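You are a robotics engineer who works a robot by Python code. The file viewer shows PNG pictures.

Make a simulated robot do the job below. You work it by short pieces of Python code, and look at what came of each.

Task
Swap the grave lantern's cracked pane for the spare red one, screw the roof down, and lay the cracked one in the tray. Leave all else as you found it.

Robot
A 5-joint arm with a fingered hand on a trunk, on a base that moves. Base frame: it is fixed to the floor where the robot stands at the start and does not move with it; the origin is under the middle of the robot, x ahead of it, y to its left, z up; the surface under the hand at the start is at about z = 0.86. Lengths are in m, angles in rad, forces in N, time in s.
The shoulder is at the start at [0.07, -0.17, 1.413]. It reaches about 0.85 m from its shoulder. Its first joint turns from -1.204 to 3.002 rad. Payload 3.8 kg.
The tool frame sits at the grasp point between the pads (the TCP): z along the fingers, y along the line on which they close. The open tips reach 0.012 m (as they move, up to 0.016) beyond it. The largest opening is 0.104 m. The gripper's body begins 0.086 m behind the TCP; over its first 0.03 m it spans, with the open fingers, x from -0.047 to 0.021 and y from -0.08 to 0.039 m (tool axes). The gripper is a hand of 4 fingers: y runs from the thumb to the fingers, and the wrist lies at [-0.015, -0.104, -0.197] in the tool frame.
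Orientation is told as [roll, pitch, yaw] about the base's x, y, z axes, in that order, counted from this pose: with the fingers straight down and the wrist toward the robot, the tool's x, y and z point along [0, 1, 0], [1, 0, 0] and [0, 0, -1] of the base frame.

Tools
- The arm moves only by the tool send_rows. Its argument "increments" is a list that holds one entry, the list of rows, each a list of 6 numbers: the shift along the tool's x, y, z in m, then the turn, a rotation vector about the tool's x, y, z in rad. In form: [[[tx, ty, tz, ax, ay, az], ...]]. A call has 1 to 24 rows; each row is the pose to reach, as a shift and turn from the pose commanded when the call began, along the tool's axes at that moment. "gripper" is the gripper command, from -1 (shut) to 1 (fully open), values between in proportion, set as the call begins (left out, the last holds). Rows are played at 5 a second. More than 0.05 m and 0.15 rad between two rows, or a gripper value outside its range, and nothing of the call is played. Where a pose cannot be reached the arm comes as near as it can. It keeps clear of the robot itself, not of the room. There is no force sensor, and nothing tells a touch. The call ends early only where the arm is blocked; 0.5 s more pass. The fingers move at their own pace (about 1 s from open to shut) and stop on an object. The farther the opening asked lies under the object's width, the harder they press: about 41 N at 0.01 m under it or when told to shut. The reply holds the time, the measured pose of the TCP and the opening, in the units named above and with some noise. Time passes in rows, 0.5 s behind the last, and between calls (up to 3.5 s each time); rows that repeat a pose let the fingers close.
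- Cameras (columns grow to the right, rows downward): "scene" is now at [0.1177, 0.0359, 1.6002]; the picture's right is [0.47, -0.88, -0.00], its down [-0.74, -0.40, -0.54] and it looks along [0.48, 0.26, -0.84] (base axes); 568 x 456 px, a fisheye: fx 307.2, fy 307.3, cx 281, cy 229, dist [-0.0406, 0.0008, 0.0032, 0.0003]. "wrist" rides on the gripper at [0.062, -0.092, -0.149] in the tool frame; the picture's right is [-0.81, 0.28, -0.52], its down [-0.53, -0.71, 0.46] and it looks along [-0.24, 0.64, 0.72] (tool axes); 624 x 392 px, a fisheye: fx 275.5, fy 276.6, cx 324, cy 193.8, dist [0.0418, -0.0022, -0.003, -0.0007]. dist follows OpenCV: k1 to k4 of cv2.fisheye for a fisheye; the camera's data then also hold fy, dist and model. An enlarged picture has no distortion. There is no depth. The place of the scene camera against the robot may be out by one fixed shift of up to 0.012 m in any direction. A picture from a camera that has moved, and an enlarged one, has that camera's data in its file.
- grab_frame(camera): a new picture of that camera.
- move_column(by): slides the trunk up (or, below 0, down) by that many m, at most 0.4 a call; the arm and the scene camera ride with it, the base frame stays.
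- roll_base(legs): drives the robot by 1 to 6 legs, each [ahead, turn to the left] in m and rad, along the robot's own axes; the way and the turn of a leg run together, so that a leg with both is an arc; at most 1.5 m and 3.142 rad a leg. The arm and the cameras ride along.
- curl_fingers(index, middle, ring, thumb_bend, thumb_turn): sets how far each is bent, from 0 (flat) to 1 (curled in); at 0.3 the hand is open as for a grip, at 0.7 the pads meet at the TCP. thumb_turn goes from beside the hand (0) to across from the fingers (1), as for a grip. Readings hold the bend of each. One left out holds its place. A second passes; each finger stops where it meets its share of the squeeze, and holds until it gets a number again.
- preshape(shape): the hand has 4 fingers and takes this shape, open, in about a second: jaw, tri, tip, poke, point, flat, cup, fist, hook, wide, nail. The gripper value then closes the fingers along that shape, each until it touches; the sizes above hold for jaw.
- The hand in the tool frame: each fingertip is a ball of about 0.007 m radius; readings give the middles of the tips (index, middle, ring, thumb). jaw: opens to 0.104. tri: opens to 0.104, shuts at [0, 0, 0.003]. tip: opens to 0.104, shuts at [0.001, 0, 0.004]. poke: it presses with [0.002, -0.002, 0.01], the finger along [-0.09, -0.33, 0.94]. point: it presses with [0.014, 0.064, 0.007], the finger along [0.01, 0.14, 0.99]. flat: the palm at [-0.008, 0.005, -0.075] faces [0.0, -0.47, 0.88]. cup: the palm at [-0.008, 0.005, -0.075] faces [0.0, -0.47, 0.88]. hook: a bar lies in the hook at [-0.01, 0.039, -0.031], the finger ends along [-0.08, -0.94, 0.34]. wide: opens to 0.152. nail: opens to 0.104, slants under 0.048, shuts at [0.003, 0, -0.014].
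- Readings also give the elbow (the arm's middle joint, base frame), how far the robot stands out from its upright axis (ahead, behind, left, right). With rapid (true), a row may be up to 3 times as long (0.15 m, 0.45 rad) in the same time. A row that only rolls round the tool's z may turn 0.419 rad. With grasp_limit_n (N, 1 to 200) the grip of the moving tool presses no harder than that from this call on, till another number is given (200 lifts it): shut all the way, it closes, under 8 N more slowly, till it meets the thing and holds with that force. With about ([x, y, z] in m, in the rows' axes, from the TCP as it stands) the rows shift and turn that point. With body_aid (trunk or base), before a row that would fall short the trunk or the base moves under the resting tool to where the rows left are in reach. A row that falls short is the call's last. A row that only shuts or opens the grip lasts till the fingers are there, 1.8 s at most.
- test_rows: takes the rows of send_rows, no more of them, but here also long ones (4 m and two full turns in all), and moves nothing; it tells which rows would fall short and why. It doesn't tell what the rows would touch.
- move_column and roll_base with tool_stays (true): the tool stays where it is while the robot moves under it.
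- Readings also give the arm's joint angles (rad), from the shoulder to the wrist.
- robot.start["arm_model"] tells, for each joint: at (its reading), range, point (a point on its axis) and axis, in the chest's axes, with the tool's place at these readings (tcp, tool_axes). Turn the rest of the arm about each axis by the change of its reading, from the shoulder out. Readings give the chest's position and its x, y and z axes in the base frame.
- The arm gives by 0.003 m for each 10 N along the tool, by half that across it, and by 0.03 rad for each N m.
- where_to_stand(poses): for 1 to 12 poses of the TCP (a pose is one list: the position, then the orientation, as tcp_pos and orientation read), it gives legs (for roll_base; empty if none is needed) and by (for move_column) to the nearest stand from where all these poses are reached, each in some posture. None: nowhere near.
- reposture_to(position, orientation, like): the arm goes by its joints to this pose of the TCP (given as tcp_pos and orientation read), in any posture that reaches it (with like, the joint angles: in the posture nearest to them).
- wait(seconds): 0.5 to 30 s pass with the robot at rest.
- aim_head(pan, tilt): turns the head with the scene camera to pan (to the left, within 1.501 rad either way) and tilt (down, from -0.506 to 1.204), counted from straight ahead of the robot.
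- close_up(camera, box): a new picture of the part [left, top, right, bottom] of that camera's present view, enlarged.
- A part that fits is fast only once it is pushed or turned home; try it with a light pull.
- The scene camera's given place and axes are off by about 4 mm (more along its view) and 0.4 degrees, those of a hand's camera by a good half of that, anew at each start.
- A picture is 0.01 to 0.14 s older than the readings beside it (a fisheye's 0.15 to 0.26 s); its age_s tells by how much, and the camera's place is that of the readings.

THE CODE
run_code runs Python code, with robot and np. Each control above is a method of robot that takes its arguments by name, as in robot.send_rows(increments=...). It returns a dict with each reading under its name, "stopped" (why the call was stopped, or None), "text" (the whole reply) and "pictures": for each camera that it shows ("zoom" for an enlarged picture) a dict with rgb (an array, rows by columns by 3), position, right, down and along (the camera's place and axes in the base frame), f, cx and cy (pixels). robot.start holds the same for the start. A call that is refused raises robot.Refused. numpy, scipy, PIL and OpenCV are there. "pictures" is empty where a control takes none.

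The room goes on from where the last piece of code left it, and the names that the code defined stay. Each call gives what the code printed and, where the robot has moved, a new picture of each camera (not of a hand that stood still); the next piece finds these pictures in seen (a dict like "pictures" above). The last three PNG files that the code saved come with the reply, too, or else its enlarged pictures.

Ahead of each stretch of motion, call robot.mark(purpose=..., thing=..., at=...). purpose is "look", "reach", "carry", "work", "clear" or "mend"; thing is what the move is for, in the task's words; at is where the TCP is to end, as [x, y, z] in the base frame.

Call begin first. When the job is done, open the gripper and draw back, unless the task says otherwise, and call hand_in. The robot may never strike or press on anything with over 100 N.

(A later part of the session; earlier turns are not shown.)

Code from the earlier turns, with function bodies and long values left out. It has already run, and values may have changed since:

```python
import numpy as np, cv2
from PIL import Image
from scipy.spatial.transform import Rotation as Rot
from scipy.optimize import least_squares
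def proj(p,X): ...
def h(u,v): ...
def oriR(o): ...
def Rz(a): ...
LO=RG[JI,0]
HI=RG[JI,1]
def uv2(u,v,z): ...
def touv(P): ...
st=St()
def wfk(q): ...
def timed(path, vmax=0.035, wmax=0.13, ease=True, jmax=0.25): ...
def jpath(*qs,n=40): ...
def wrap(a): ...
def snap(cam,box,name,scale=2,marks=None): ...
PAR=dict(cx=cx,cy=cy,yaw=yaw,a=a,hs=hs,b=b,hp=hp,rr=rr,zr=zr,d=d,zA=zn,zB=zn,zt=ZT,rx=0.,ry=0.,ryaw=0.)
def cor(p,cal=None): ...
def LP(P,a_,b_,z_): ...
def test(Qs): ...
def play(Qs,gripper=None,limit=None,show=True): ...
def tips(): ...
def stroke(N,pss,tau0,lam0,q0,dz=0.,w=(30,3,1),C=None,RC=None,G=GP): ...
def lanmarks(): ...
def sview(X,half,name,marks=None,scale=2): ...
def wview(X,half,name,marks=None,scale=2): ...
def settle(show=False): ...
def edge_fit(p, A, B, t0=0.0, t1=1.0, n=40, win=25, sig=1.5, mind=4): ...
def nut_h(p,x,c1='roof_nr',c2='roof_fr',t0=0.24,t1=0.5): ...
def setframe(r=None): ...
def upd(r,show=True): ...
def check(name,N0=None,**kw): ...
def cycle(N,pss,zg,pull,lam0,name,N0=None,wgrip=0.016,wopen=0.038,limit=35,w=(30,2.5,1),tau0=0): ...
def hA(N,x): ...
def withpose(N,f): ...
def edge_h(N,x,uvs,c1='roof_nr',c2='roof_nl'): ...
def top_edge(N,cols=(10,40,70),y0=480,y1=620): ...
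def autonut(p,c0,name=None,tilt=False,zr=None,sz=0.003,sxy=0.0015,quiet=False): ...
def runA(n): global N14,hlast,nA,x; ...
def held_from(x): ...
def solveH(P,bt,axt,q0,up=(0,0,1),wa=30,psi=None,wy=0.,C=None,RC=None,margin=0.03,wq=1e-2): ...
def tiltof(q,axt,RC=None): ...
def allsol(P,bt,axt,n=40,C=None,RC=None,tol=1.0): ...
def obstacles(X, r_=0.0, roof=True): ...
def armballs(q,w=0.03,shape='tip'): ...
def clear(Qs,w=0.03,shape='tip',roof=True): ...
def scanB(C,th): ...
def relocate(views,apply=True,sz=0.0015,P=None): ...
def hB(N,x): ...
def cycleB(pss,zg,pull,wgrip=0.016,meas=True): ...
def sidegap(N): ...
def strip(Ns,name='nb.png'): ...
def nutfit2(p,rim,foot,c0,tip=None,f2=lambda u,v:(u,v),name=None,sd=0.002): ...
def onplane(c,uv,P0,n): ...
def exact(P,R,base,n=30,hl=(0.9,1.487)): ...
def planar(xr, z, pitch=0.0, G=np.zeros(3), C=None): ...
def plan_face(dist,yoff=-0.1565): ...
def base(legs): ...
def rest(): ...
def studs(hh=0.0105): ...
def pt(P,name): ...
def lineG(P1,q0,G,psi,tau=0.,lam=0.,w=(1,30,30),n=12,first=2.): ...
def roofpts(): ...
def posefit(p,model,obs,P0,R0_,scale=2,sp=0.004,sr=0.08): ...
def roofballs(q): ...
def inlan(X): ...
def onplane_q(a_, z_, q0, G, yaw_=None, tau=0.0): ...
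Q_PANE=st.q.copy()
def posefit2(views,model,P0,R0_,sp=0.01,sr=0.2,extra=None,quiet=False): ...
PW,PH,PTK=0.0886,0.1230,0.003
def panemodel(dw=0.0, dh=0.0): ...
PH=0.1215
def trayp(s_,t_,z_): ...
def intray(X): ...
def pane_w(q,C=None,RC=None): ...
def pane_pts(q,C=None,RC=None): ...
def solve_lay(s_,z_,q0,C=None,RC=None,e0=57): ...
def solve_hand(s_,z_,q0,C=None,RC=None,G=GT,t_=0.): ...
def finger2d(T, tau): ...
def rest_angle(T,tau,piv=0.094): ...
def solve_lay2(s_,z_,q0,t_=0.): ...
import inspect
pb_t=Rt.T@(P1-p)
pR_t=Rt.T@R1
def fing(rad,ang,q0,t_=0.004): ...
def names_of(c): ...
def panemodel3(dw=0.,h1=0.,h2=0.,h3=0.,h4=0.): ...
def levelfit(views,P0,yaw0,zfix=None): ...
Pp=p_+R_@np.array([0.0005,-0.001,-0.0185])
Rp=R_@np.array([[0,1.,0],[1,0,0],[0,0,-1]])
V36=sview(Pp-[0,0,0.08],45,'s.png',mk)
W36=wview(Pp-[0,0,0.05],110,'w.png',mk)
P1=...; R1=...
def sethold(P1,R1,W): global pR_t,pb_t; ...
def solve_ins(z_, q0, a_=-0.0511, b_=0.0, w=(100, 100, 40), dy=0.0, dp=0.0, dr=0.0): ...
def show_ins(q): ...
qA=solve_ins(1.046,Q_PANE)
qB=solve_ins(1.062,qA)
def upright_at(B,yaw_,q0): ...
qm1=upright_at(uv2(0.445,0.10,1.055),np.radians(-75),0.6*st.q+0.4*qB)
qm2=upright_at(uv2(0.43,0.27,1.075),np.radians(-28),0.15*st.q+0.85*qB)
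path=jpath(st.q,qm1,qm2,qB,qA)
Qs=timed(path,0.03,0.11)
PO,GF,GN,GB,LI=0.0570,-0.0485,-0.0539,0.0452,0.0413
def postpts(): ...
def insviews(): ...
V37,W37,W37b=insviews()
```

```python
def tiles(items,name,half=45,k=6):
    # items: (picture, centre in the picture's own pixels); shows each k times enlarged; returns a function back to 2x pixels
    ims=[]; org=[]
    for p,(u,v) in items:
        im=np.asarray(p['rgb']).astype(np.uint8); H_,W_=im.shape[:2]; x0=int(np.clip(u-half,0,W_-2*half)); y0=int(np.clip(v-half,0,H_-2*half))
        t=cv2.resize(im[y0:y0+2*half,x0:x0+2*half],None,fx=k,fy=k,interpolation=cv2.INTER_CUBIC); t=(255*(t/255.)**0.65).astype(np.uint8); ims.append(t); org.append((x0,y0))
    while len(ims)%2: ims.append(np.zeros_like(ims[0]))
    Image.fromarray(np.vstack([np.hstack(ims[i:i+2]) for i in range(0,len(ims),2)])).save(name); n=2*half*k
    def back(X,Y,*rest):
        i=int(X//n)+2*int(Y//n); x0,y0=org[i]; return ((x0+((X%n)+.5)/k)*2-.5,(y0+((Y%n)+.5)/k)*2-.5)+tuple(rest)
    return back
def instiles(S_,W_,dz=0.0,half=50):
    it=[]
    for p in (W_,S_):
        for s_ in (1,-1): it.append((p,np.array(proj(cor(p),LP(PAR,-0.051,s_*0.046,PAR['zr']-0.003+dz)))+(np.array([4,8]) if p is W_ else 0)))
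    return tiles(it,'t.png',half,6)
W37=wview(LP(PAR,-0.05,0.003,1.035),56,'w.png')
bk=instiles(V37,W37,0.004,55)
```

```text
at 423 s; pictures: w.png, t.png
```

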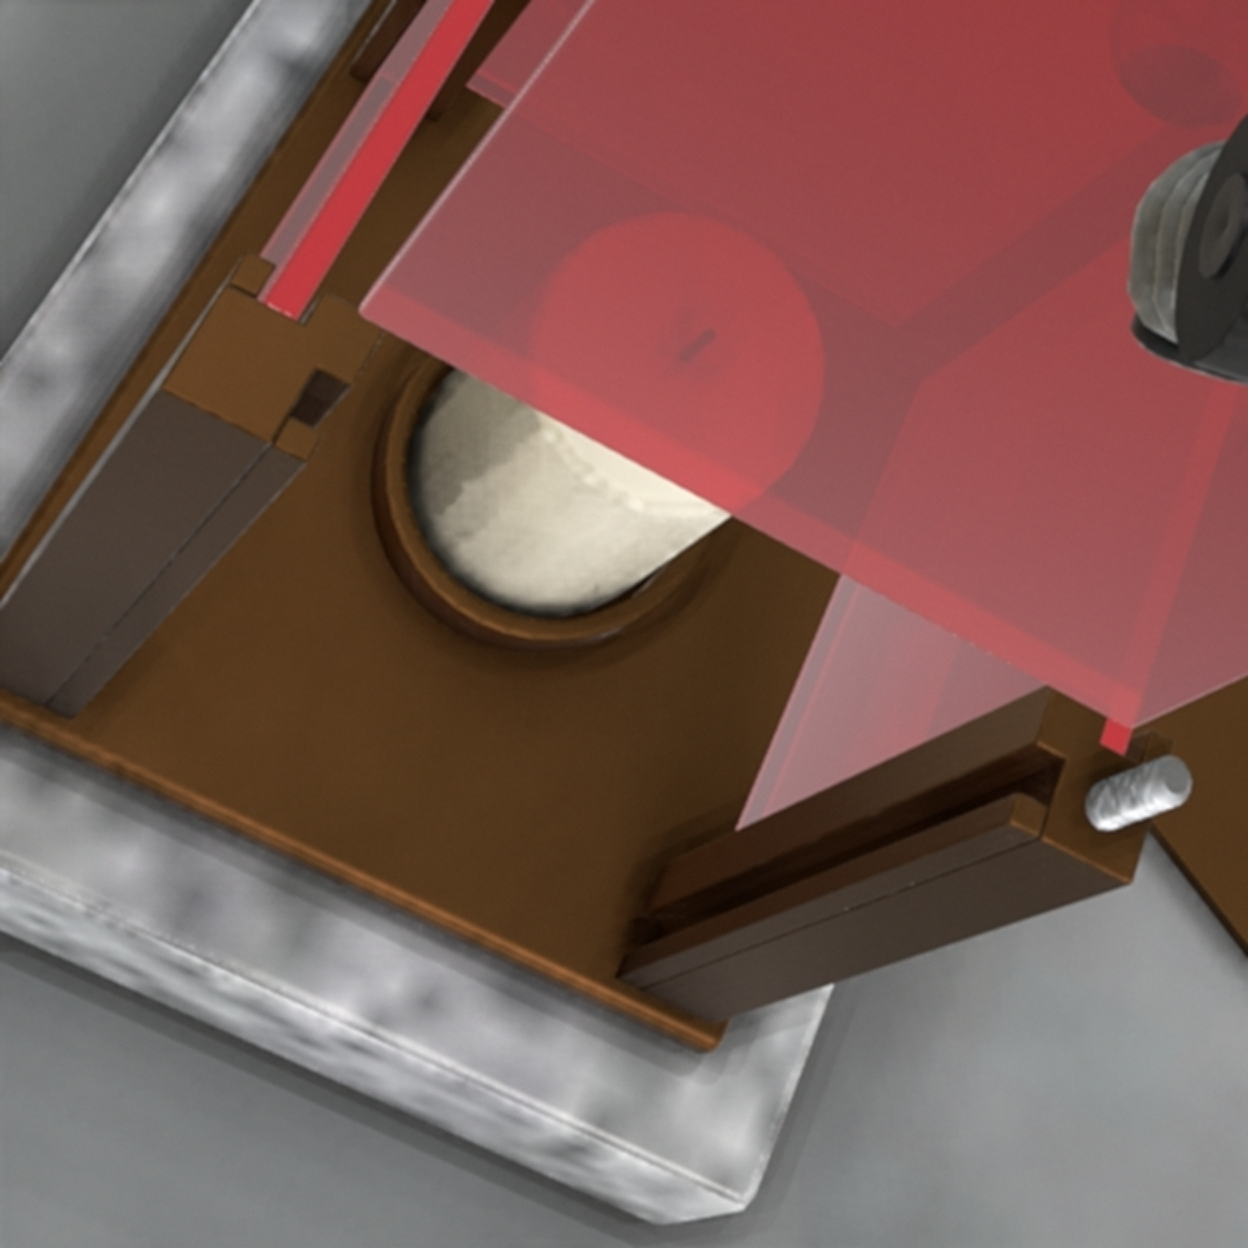

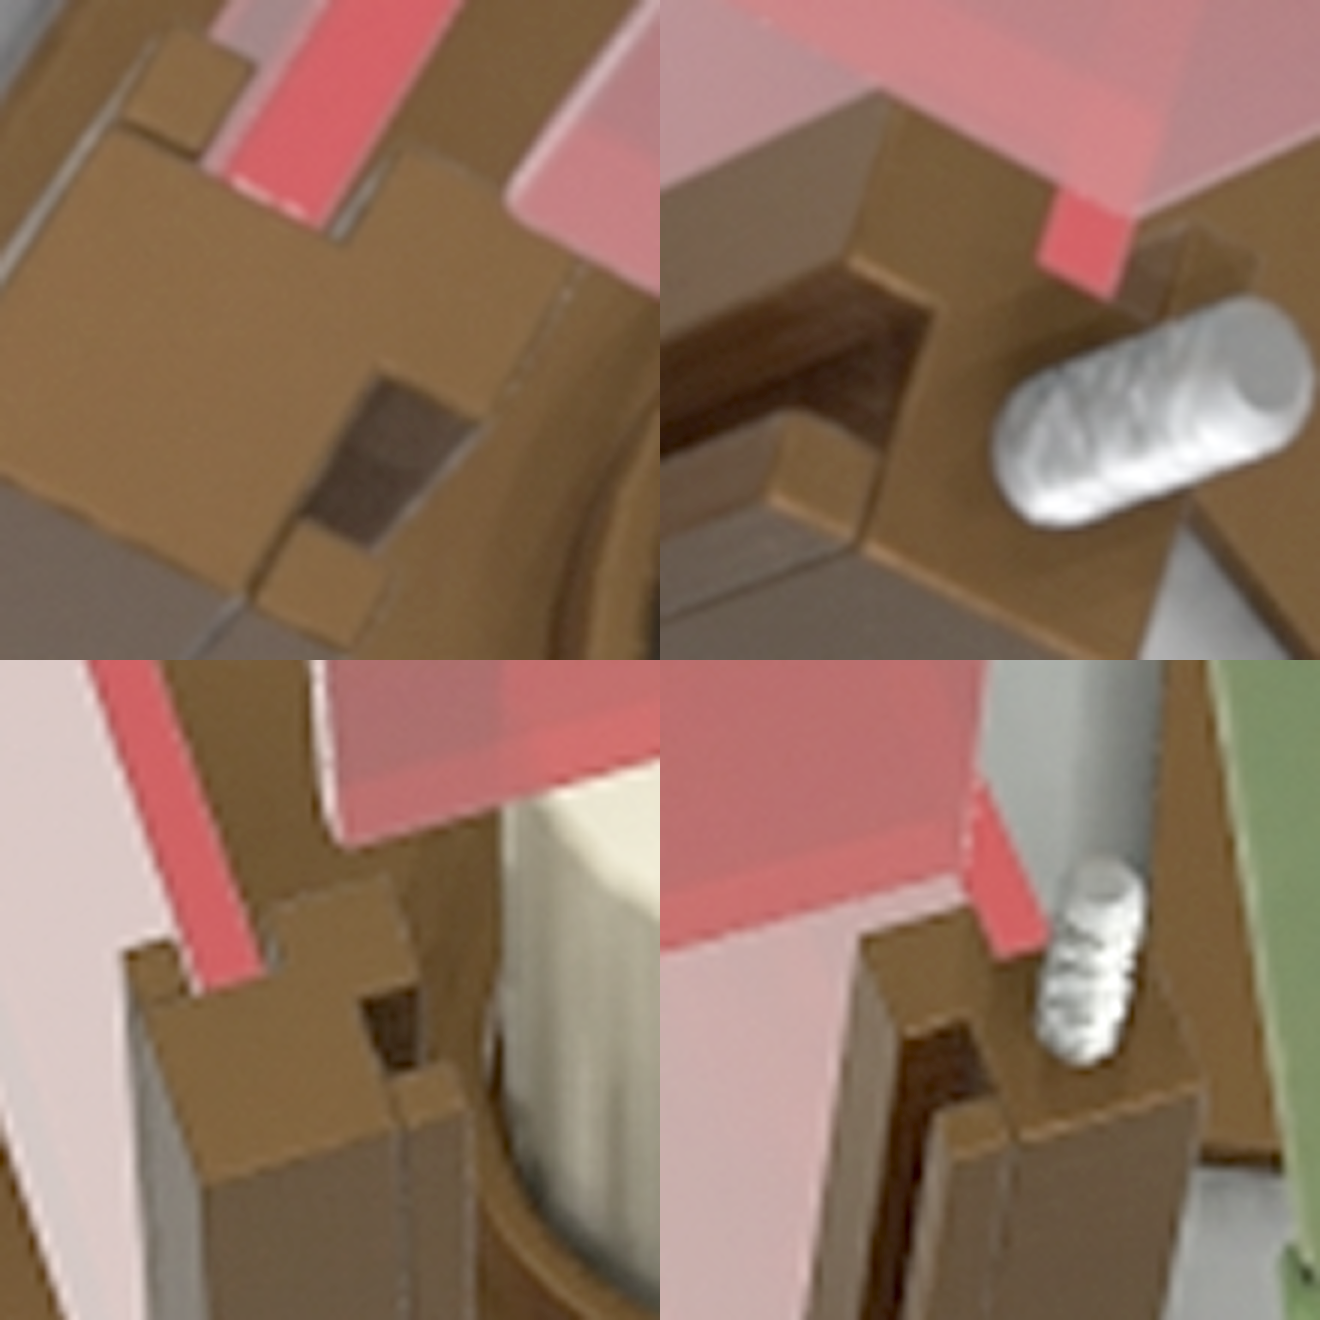

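```python
DIM=dict(PO=0.0575,GF=-0.0485,GN=-0.0539,GB=0.0452,LI=0.0413)
def postL(D):
    o={}
    for s_,nm in ((1,'L'),(-1,'R')):
        o.update({nm+'out':(-D['PO'],s_*D['PO'],0),nm+'lipo':(-D['PO'],s_*D['LI'],0),nm+'seam':(-D['PO'],s_*D['GB'],0),nm+'lipi':(D['GN'],s_*D['LI'],0),nm+'gn':(D['GN'],s_*D['GB'],0),nm+'gf':(D['GF'],s_*D['GB'],0),nm+'gfi':(D['GF'],s_*D['LI'],0)})
        o[nm+'foot']=(-D['PO'],s_*D['LI'],PAR['hp']-PAR['zr']+0.003)
    o['sA']=(-PAR['d'],-PAR['d'],0.0135); o['sB']=(PAR['d'],PAR['d'],0.0135)
    return o
def insfit(views,fitdims=False,width=None):
    zt_=PAR['zr']-0.003; keys=list(DIM); Rl=Rz(PAR['yaw']); O=LP(PAR,0,0,zt_); cams=[cor(p) for p,_ in views]; piv_=LP(PAR,-0.05,0,zt_)
    P,R=pane_w(st.q); B=P-R[:,2]*PH; c0=[Rl.T@(B+s_*R[:,1]*PW/2-R[:,0]*PTK/2-O) for s_ in (1,-1)]
    def unpack(x):
        D={k:DIM[k]+x[6+i] for i,k in enumerate(keys)}; M=postL(D); M['bl']=c0[0]+x[:3]; M['br']=c0[1]+x[3:6]; return D,M
    def toworld(X,y): return piv_+Rot.from_rotvec(y[3:]).apply(O+Rl@np.array(X)-piv_)+y[:3]
    def f(x,full=False):
        D,M=unpack(x); o=[]
        for j,(p,obs) in enumerate(views):
            y=x[11+6*j:17+6*j]
            for n,uv in obs.items(): o.append((proj(cams[j],toworld(M[n],y))-np.array(h(uv[0],uv[1])))/(uv[2] if len(uv)>2 else .35))
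        res=np.concatenate(o)
        pri=np.r_[x[:6]/0.01,x[6:11]/(0.0005 if fitdims else 1e-5),(np.linalg.norm(M['bl']-M['br'])-(PW if width is None else width))/0.0002,np.concatenate([np.r_[x[11+6*j:14+6*j]/0.002,x[14+6*j:17+6*j]/0.005] for j in range(len(views))])]
        return res if full else np.r_[res,pri]
    s=least_squares(f,np.zeros(11+6*len(views)),x_scale=1e-3); D,M=unpack(s.x); sd=np.sqrt(np.diag(np.linalg.inv(s.jac.T@s.jac)))
    print('res',np.round(f(s.x,True),1)); print({k:round(v*1000,2) for k,v in D.items()},'cams',np.round(s.x[11:].reshape(-1,6)*1000,1))
    out=[M[n]+[PTK/2,0,0] for n in ('bl','br')]; gc=(D['GF']+D['GN'])/2
    print('corner mid-plane vs groove centre: L depth %.2f gap %.2f height %.2f | R depth %.2f gap %.2f height %.2f'%tuple(np.r_[out[0][0]-gc,D['GB']-out[0][1],out[0][2],out[1][0]-gc,D['GB']+out[1][1],out[1][2]]*1000),'sd',np.round(sd[:6]*1000,2),'width',np.linalg.norm(M['bl']-M['br']))
    # pinch centre in the lantern frame, by way of the wrist camera
    pin=None
    for j,(p,obs) in enumerate(views):
        if p['cam']=='wrist':
            y=s.x[11+6*j:17+6*j]; ft=np.array(p['rd']['fingertips']); Xw=np.array(p['rd']['tcp_pos'])+oriR(p['rd']['orientation'])@(((ft[0]+ft[1])/2+ft[3])/2)
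            pin=Rl.T@(Rot.from_rotvec(y[3:]).inv().apply(Xw-y[:3]-piv_)+piv_-O); print('pinch in lantern',np.round(pin*1000,1))
    return out,D,pin
ow={k:bk(*v) for k,v in dict(Lgf=(380,370),Lgfi=(488,421),Lgn=(298,514),Llipi=(391,562),Llipo=(352,650),Lseam=(249,596),bl=(500,214),Rgf=(936,309),Rgfi=(846,262),Rgn=(882,455),Rlipi=(793,410),Rlipo=(763,496),Rseam=(861,545),br=(1138,220),sA=(1262,365,.7)).items()}
ow.update(Lout=(164,387),Rout=(1131,884),Lfoot=(76,716,.8),Rfoot=(617,976,.8))
os_={k:bk(*v) for k,v in dict(Lgf=(360,997),Lgfi=(420,985),Lgn=(387,1074),Llipi=(450,1061),Llipo=(466,1108),Lseam=(402,1123),Lout=(204,1185),bl=(342,850),Rgf=(968,1018),Rgfi=(902,1035),Rgn=(999,1096),Rlipi=(936,1113),Rlipo=(954,1160),Rseam=(1016,1140),Rout=(1203,1088),br=(965,871),sA=(1108,880,.7)).items()}
os_.update(sB=(136,131,.8),Lfoot=(379,973,.8),Rfoot=(778,849,.8))
out,D,pin=insfit([(W37,ow),(V37,os_)],True)
```

```text
res [ 1.8  0.1 -1.1  1.2 -0.3 -0.3  4.7  2.4  0.  -0.2 -0.7 -0.1 -0.9 -1.  -0.4 -0.2  0.9  0.4  1.7  0.7  1.8  0.3  2.2 -0.2 -1.9 -1.7 -0.3 -0.5 -7.9  4.2 -3.1
 -2.   0.2 -1.  -1.   0.7 -0.4 -0.7 -1.3  1.   0.4 -1.8 -0.8  2.5 -0.4  0.1 -0.5 -0.8 -0.4  0.7 -1.4 -1.7  1.8  0.2 -1.4 -0.   0.9  0.1 -0.4 -0.5  0.3 -0.3
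  0.6 -1.9  0.4 -0.7  2.3 -1.9  1.5  0.1 -2.6  6.6  0.8  4.4 -0.2 -2.1 -1.1  1.6]
{'PO': np.float64(56.67), 'GF': np.float64(-48.24), 'GN': np.float64(-53.64), 'GB': np.float64(44.9), 'LI': np.float64(41.13)} cams [[-2.1 -2.2 -2.8 -4.7 -3.  -2.9]
 [-0.6 -0.6 -1.6 -3.2 -0.3 -4.4]]
corner mid-plane vs groove centre: L depth 2.50 gap -0.70 height 20.55 | R depth 2.44 gap 2.12 height 20.31 sd [0.41 0.11 0.95 0.25 0.18 0.51] width 0.08838176248313158
pinch in lantern [-46.9   0.8 115.2]
at 423 s; pictures: none, as the robot has not moved
```

```python
DIM=dict(PO=0.0567,GF=-0.0482,GN=-0.0536,GB=0.0449,LI=0.0411,SH=0.0135,FH=-0.1255)
def postL(D):
    o={}
    for s_,nm in ((1,'L'),(-1,'R')):
        o.update({nm+'out':(-D['PO'],s_*D['PO'],0),nm+'lipo':(-D['PO'],s_*D['LI'],0),nm+'seam':(-D['PO'],s_*D['GB'],0),nm+'lipi':(D['GN'],s_*D['LI'],0),nm+'gn':(D['GN'],s_*D['GB'],0),nm+'gf':(D['GF'],s_*D['GB'],0),nm+'gfi':(D['GF'],s_*D['LI'],0)})
        o[nm+'foot']=(-D['PO'],s_*D['LI'],D['FH'])
    d_=(D['PO']+D['GB'])/2; o['sA']=(-d_,-d_,D['SH']); o['sB']=(d_,d_,D['SH'])
    return o
src=inspect.getsource(insfit).replace('x[11+6*j:17+6*j]','x[13+6*j:19+6*j]').replace('x[6:11]/(0.0005 if fitdims else 1e-5)','x[6:13]/(np.array([1,1,1,1,1,5,5])*0.0005 if fitdims else 1e-5)').replace('x[11+6*j:14+6*j]','x[13+6*j:16+6*j]').replace('x[14+6*j:17+6*j]','x[16+6*j:19+6*j]').replace('np.zeros(11+6','np.zeros(13+6').replace('s.x[11:]','s.x[13:]').replace('round(v*1000,2)','float(round(v*1000,2))')
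exec(src)
ow.pop('Llipi',None)
out,D,pin=insfit([(W37,ow),(V37,os_)],True)
```

```text
res [ 2.2 -0.2 -0.   1.3  0.1 -0.7  0.8  0.7 -0.8  0.4 -0.7 -0.8 -0.4  0.   0.1  0.2  1.7  0.8  1.2  0.   1.2  0.4 -2.1 -0.7 -0.3 -0.3  0.9  0.7 -1.2 -0.6 -1.8
 -0.9 -0.8  0.4  0.4 -0.6 -1.5  1.2  0.8 -1.7 -1.   2.6 -0.1 -0.   0.1 -0.4 -0.4  1.2 -0.2 -1.6  1.5  0.2 -1.4  0.3  0.4  0.6 -0.5 -0.3 -0.2 -0.   0.3 -1.2
  0.6 -0.2  1.4 -0.9  1.2 -0.1 -2.1  0.6  0.8  0.2  0.2 -1.9 -0.6  1.8]
{'PO': 56.56, 'GF': -48.06, 'GN': -53.46, 'GB': 44.93, 'LI': 41.09, 'SH': 16.4, 'FH': -124.38} cams [[-2.2 -2.2 -2.9 -3.2 -1.6 -2.9]
 [-0.6 -0.6 -1.9 -1.1  4.4 -4.2]]
corner mid-plane vs groove centre: L depth 2.44 gap -0.72 height 20.52 | R depth 2.40 gap 2.15 height 20.33 sd [0.41 0.13 0.94 0.31 0.18 0.56] width 0.08843570420959034
pinch in lantern [-47.    1.  115.3]
at 423 s; pictures: none, as the robot has not moved
```

```python
DIM={k:float(v) for k,v in D.items()}
def applyfit(out,pin):
    global pb_t,pR_t
    Rl=Rz(PAR['yaw']); O=LP(PAR,0,0,PAR['zr']-0.003); B=(out[0]+out[1])/2; y_=out[0]-out[1]; y_/=np.linalg.norm(y_)
    z_=pin-B; z_-=y_*(y_@z_); z_/=np.linalg.norm(z_); R=Rl@np.c_[np.cross(y_,z_),y_,z_]; P=O+Rl@B+R[:,2]*PH
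    p,Rt=wfk(st.q); pb_t=Rt.T@(P-p); pR_t=Rt.T@R; print('now',show_ins(st.q))
applyfit(out,pin); GC=(DIM['GF']+DIM['GN'])/2; ZP_=PAR['zr']-0.003
Qs=[]; q=st.q
for z_,f_ in ((0.0175,0.6),(0.013,1.),(0.008,1.),(0.004,1.)):
    q1=solve_ins(ZP_+z_,q,a_=GC); q0_=solve_ins(ZP_+z_,q,a_=GC+0.0024,b_=0.0014,dp=0.014); q=f_*q1+(1-f_)*q0_; Qs.append(q); print(show_ins(q))
print(test(Qs)); play(Qs); settle(True); print(st.r['fingertips'])
V38=sview(LP(PAR,-0.05,0,1.04),40,'s.png'); W38=wview(LP(PAR,-0.05,0.003,1.028),58,'w.png'); bk=instiles(V38,W38,0.0,55)
```

```text
now q [ 0.114 -0.016  2.335 -1.753 -0.024] L [ -48.3   45.7 1048.7] R [ -48.4  -42.9 1048.5] ypr [-0.02  0.81 -0.13]
q [ 0.095 -0.014  2.341 -1.732 -0.025] L [ -49.8   44.9 1045.6] R [ -49.8  -43.7 1045.6] ypr [-0.    0.32  0.01]
q [ 0.076 -0.013  2.341 -1.707 -0.026] L [ -50.8   44.3 1041.1] R [ -50.8  -44.3 1041.2] ypr [-0.01  0.    0.09]
q [ 0.064 -0.013  2.332 -1.687 -0.026] L [ -50.8   44.3 1036.1] R [ -50.8  -44.3 1036.2] ypr [-0.01  0.    0.1 ]
q [ 0.055 -0.013  2.324 -1.67  -0.026] L [ -50.8   44.3 1032.1] R [ -50.8  -44.3 1032.2] ypr [-0.01  0.    0.1 ]
every row is in reach
t 424.8 None | tcp [0.5    0.2019 1.1304] meas-cmd [-0.3 -0.9  2.2] [ 0.002  0.001 -0.001] w 0.0 ptl [-14.3  -3.6  -0.1] flex [ 0.  -0.9  1.7]
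t 425.3 None | tcp [0.4992 0.2026 1.1289] meas-cmd [-1.1 -0.2  0.7] [ 0.002  0.001 -0.001] w 0.0 ptl [-14.3  -3.6  -0.1] flex [ 0.1 -0.9  1.6]
[[0.0089, 0.0061, 0.0039], [-0.0088, 0.0056, 0.0042], [-0.0251, -0.0038, -0.0653], [-0.0001, -0.0089, 0.0032]]
at 425 s; pictures: scene, wrist, s.png, w.png, t.png
```

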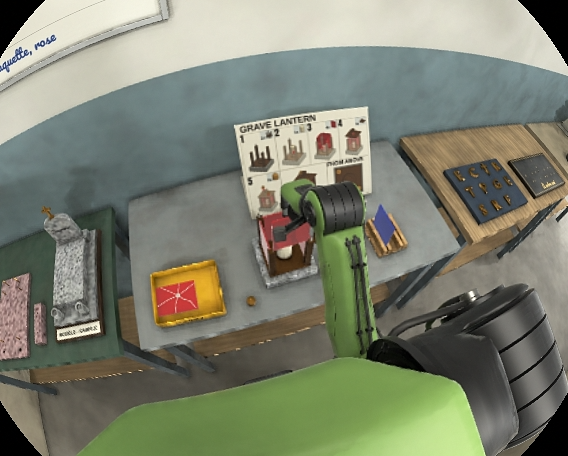

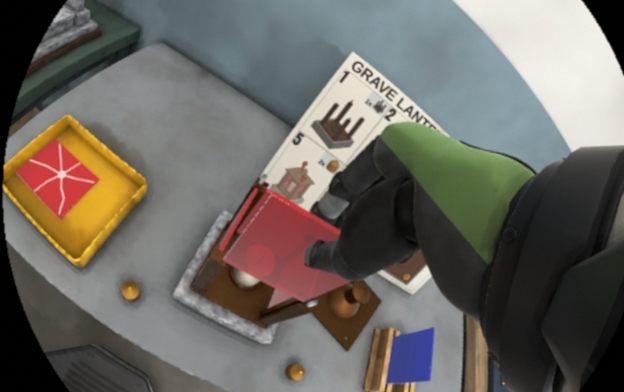

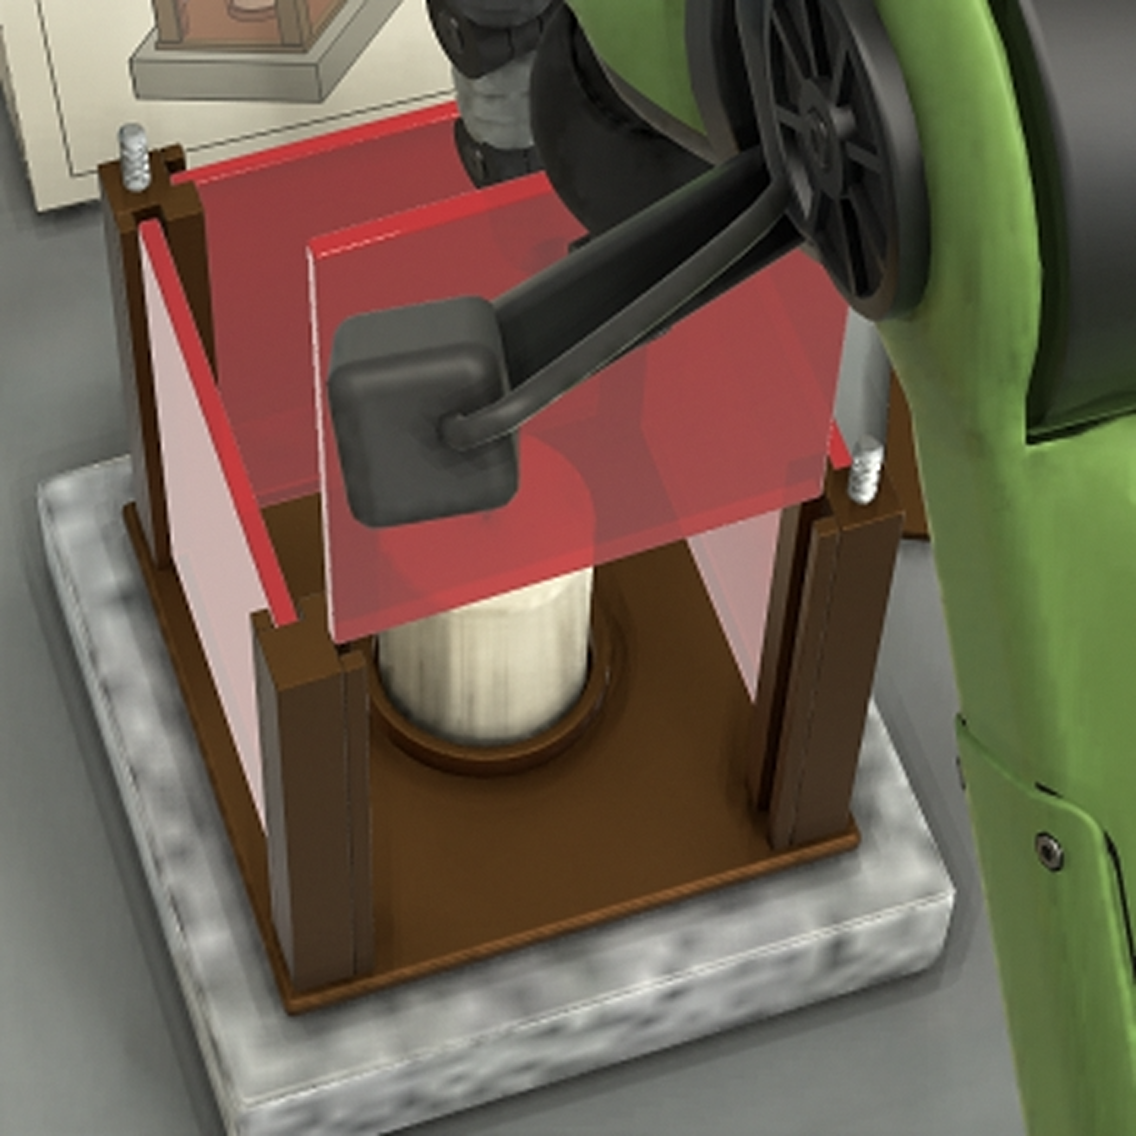

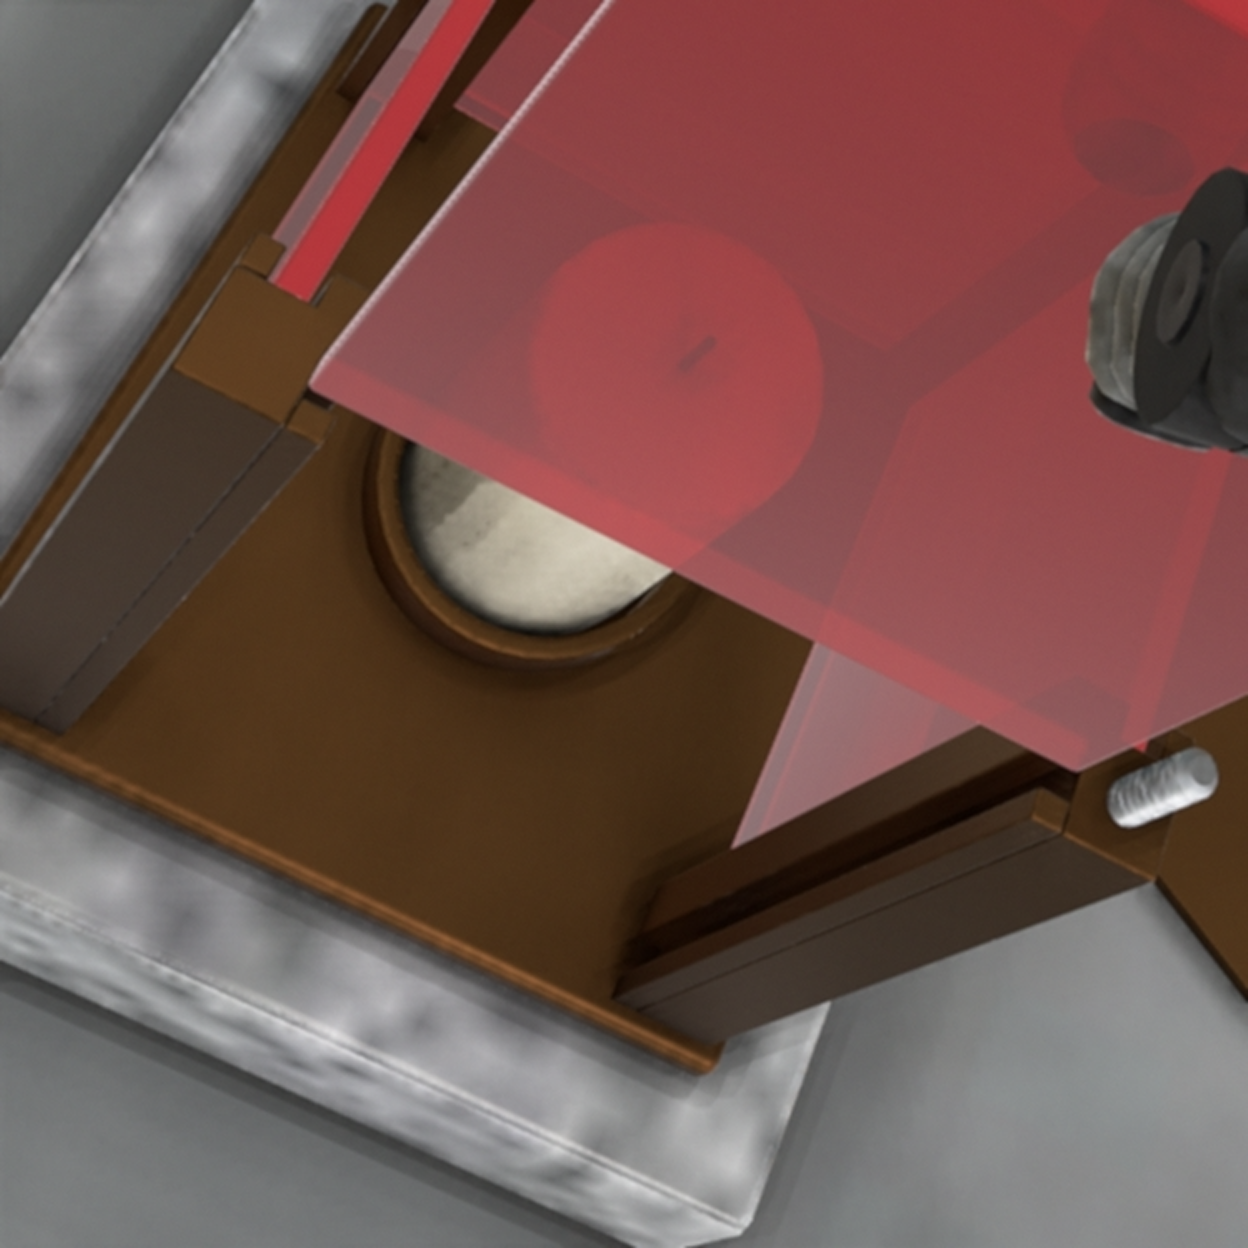

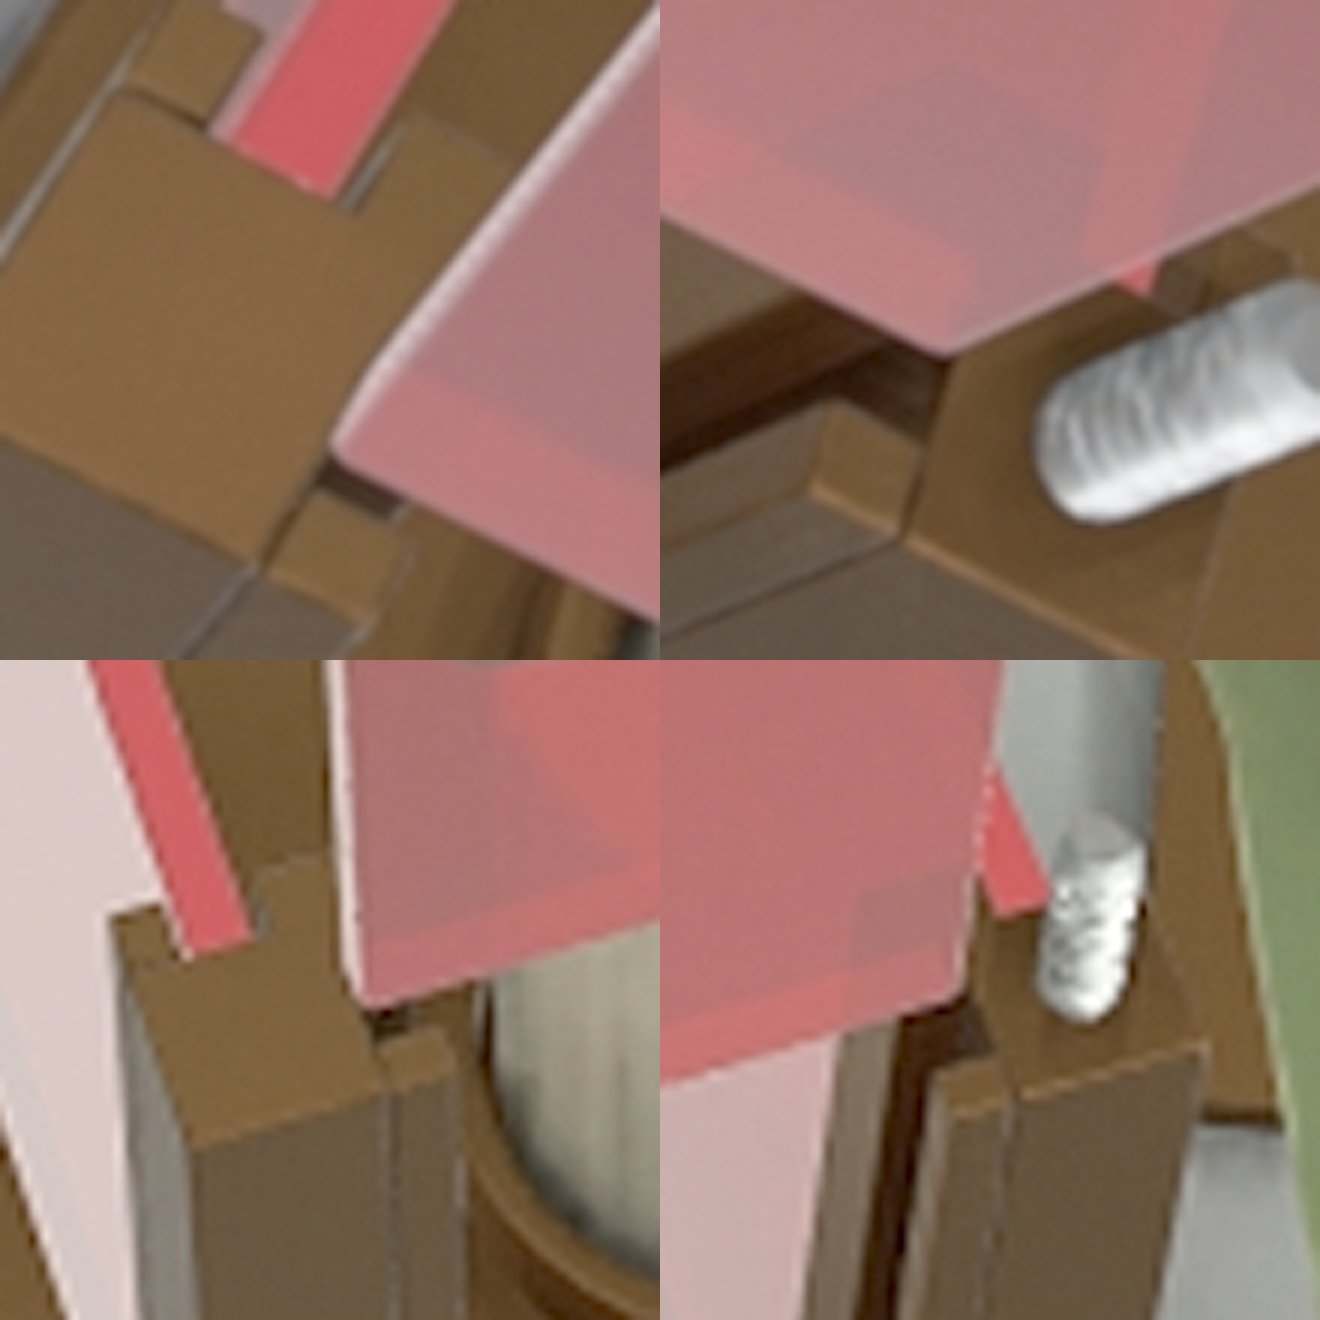

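```python
ow={k:bk(*v) for k,v in dict(Lgn=(315,481),Llipo=(369,622),Lseam=(260,566),bl=(328,454),Rgn=(922,449),Rlipi=(836,400),Rlipo=(806,489),Rseam=(903,540),br=(948,358)).items()}
ow.update(Lout=(174,366),Rout=(1155,880),Lfoot=(65,734,.8),Rfoot=(613,997,.8),sA=(1200,770,.8))
os_={k:bk(*v) for k,v in dict(Lgn=(377,1043),Llipi=(440,1029),Llipo=(457,1075),Lseam=(391,1090),Lout=(194,1149),bl=(364,1011),Rgn=(997,1054),Rlipi=(934,1072),Rlipo=(951,1119),Rseam=(1013,1099),Rout=(1205,1045),br=(959,996),sA=(1105,838,.7)).items()}
os_.update(sB=(132,131,.8),Lfoot=(373,972,.8),Rfoot=(773,848,.8))
out,D,pin=insfit([(W38,ow),(V38,os_)],False,0.0885)
```

```text
res [-1.1  0.9  0.5  0.7  1.   0.3 -1.  -1.8  2.3  0.5  0.   0.9  0.8 -0.1 -1.7 -1.5  1.5 -1.   0.2  0.4 -3.2  0.9 -0.1 -0.5 -0.   0.2  1.6 -0.  -1.6  1.1 -0.7
 -1.  -1.  -0.9 -0.5  0.8 -0.7 -0.4  3.2  1.  -0.2 -0.4  0.2 -0.6  1.2 -1.7  1.4 -0.7 -0.3 -0.7 -0.2  3.  -1.6  0.7  0.1  0.5  0.7 -1.6 -1.   1.8]
{'PO': 56.57, 'GF': -48.06, 'GN': -53.46, 'GB': 44.93, 'LI': 41.09, 'SH': 16.4, 'FH': -124.38} cams [[-2.8 -1.6 -2.5 -3.3 -0.5 -4.1]
 [-0.2 -0.2 -2.2  0.1  1.7 -1.2]]
corner mid-plane vs groove centre: L depth -3.18 gap -0.63 height 7.63 | R depth 0.20 gap 2.20 height 4.67 sd [0.46 0.1  1.05 0.22 0.19 0.49] width 0.08840853780008351
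pinch in lantern [-51.6  -0.8  99.5]
at 425 s; pictures: none, as the robot has not moved
```

```python
from scipy.ndimage import map_coordinates, gaussian_filter
def edgefit(p,A,B,inside,rng=5.,n=30,t0=0.03,t1=0.97):
    # straight edge of the red pane near the segment A-B (picture pixels); returns a point and direction
    im=np.asarray(p['rgb']).astype(float); ch=gaussian_filter(im[...,0]+im[...,2]-2*im[...,1],0.8)
    A=np.array(A,float);B=np.array(B,float); d=(B-A)/np.linalg.norm(B-A); nrm=np.array([-d[1],d[0]])*inside; s_=np.arange(-rng,rng+.01,.25); pts=[]
    for t in np.linspace(t0,t1,n):
        c=A+(B-A)*t; v=np.mean([map_coordinates(ch,[(c+k*d)[1]+s_*nrm[1],(c+k*d)[0]+s_*nrm[0]],order=1) for k in (-1,0,1)],0); g=np.gradient(v); i=g.argmax(); w=np.clip(g[max(0,i-5):i+6],0,None)**2
        pts.append(c+nrm*(w@s_[max(0,i-5):i+6])/w.sum())
    pts=np.array(pts); x=(pts-A)@d; y=(pts-A)@nrm; k=np.ones(n,bool)
    for _ in range(4):
        co=np.polyfit(x[k],y[k],1); r_=y-np.polyval(co,x); k=np.abs(r_)<max(0.3,2*r_[k].std())
    return A+nrm*co[1],d+nrm*co[0]
def inter(l1,l2): t=np.linalg.solve(np.c_[l1[1],-l2[1]],l2[0]-l1[0]); return l1[0]+t[0]*l1[1]
def wcorners(p,bl,br,tl,tr):
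    lb=edgefit(p,bl,br,-1,8); lr=edgefit(p,br,tr,-1,6,12,0.1,0.9); return lb,lr
BOX=None
p0=robot.grab_frame(camera='wrist')['pictures']['wrist']; u_,v_=proj(p0,LP(PAR,-0.05,0.003,1.028)); BOX=[round(u_)-58,round(v_)-58,round(u_)+58,round(v_)+58]
ser=[]
for i in range(7):
    z=snap('wrist',BOX,'w.png'); lb,lr=wcorners(z,h(309,386),h(1077,772),None,h(1240,697))
    yl=lb[0][1]+lb[1][1]/lb[1][0]*(155-lb[0][0]); yr=lb[0][1]+lb[1][1]/lb[1][0]*(538-lb[0][0])
    print(st.r['time_s'],'edge at left %.2f right %.2f'%(yl,yr),'br',np.round(inter(lb,lr),2),st.r['fingertips'][0],st.r['fingertips'][1],st.r['fingertips'][3]); ser.append(z)
    if i<6: settle()
```

```text
425.3 edge at left 196.34 right 387.92 br [536.74 387.29] [0.0089, 0.0061, 0.0039] [-0.0088, 0.0056, 0.0042] [-0.0001, -0.0089, 0.0032]
425.8 edge at left 194.12 right 386.00 br [537.02 385.51] [0.0089, 0.0061, 0.0039] [-0.0088, 0.0056, 0.0042] [-0.0001, -0.0089, 0.0032]
426.3 edge at left 194.27 right 386.32 br [536.97 385.81] [0.0089, 0.0061, 0.0039] [-0.0088, 0.0056, 0.0042] [-0.0001, -0.0089, 0.0032]
426.8 edge at left 194.26 right 386.30 br [537.08 385.84] [0.0089, 0.0061, 0.0039] [-0.0088, 0.0056, 0.0042] [-0.0001, -0.0089, 0.0032]
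427.3 edge at left 194.44 right 386.26 br [537.04 385.78] [0.0089, 0.0061, 0.0039] [-0.0088, 0.0056, 0.0042] [-0.0001, -0.0089, 0.0032]
427.8 edge at left 194.49 right 386.17 br [537.24 385.79] [0.0089, 0.0061, 0.0039] [-0.0078, 0.0057, 0.0038] [-0.0001, -0.0089, 0.0032]
428.3 edge at left 186.59 right 376.36 br [542.34 378.51] [0.0089, 0.0061, 0.0039] [-0.0078, 0.0057, 0.0038] [0.0007, -0.008, 0.0045]
at 428 s; pictures: scene, wrist, w.png
```

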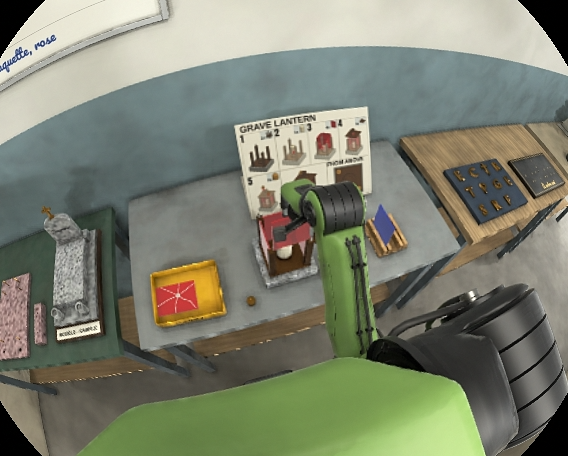

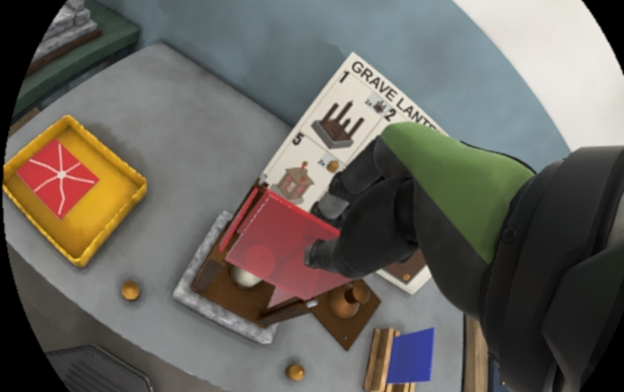

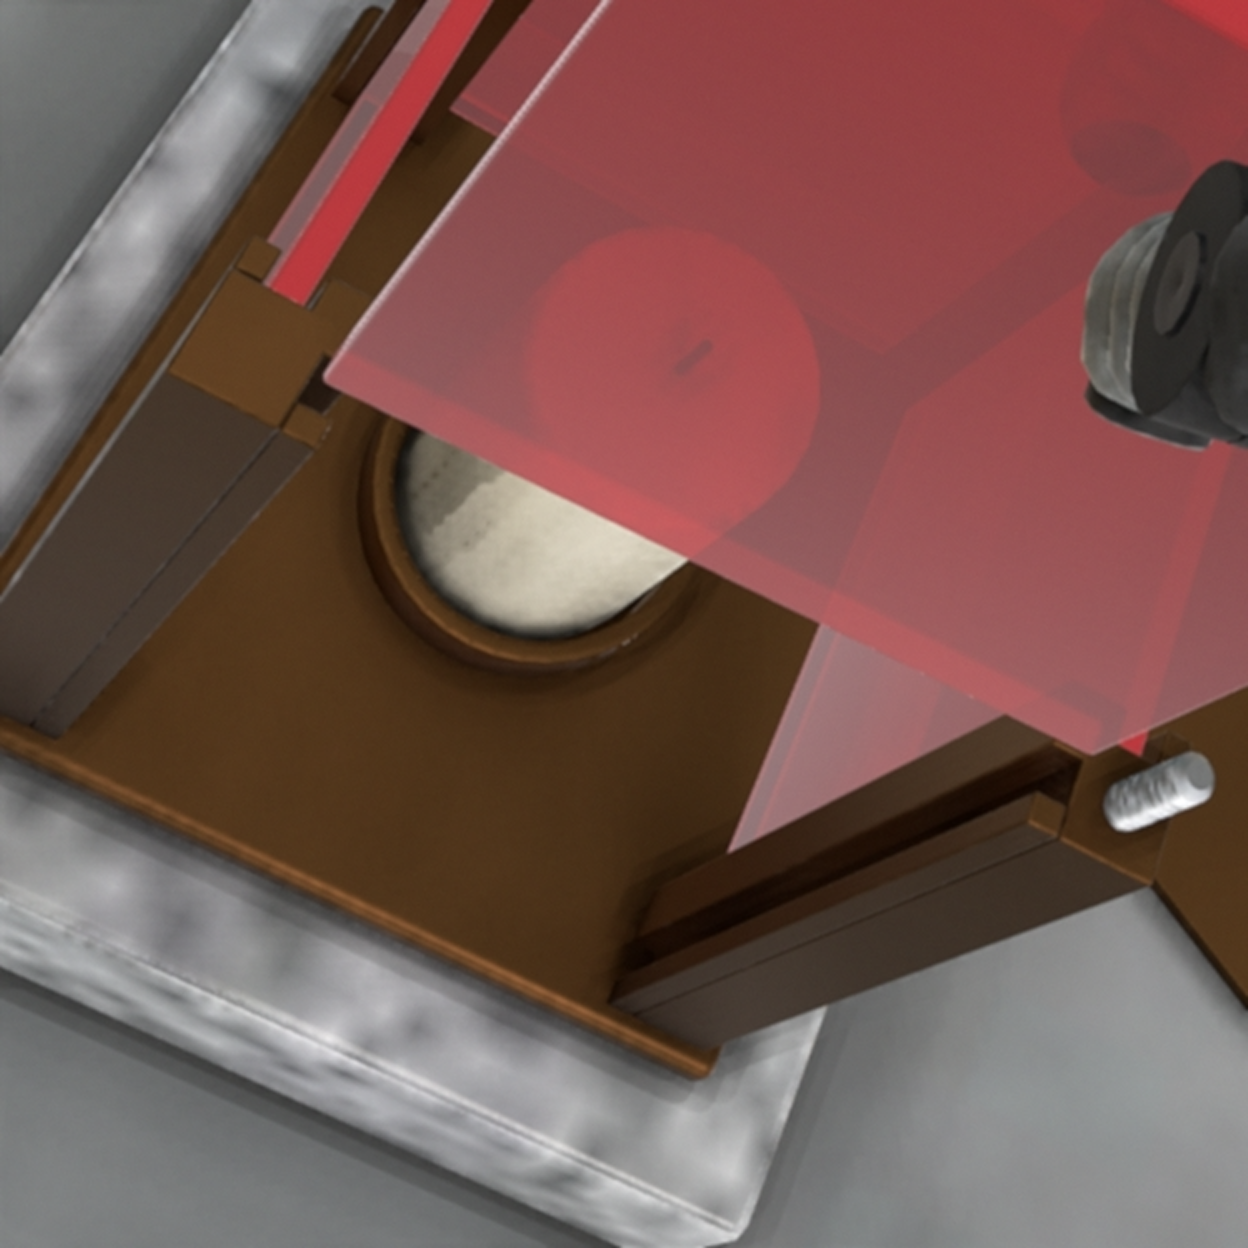

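```python
def watch():
    z=snap('wrist',BOX,'w.png'); return z
for i in range(2):
    settle(); z=watch(); lb,lr=wcorners(z,h(325,378),h(1093,755),None,h(1240,688))
    print(st.r['time_s'],'edge at left %.2f right %.2f'%(lb[0][1]+lb[1][1]/lb[1][0]*(155-lb[0][0]),lb[0][1]+lb[1][1]/lb[1][0]*(538-lb[0][0])),'br',np.round(inter(lb,lr),2),st.r['fingertips'][0],st.r['fingertips'][1],st.r['fingertips'][3])
W39=z; V39=sview(LP(PAR,-0.05,0,1.04),40,'s.png'); bk=instiles(V39,W39,0.0,55)
```

```text
428.9 edge at left 187.39 right 373.66 br [545.66 377.38] [0.0089, 0.0061, 0.0039] [-0.0078, 0.0057, 0.0038] [0.0007, -0.008, 0.0045]
429.4 edge at left 188.08 right 379.57 br [544.75 382.95] [0.0089, 0.0061, 0.0039] [-0.0078, 0.0057, 0.0038] [0.0012, -0.0088, 0.0035]
at 429 s; pictures: scene, wrist, w.png, s.png, t.png
```

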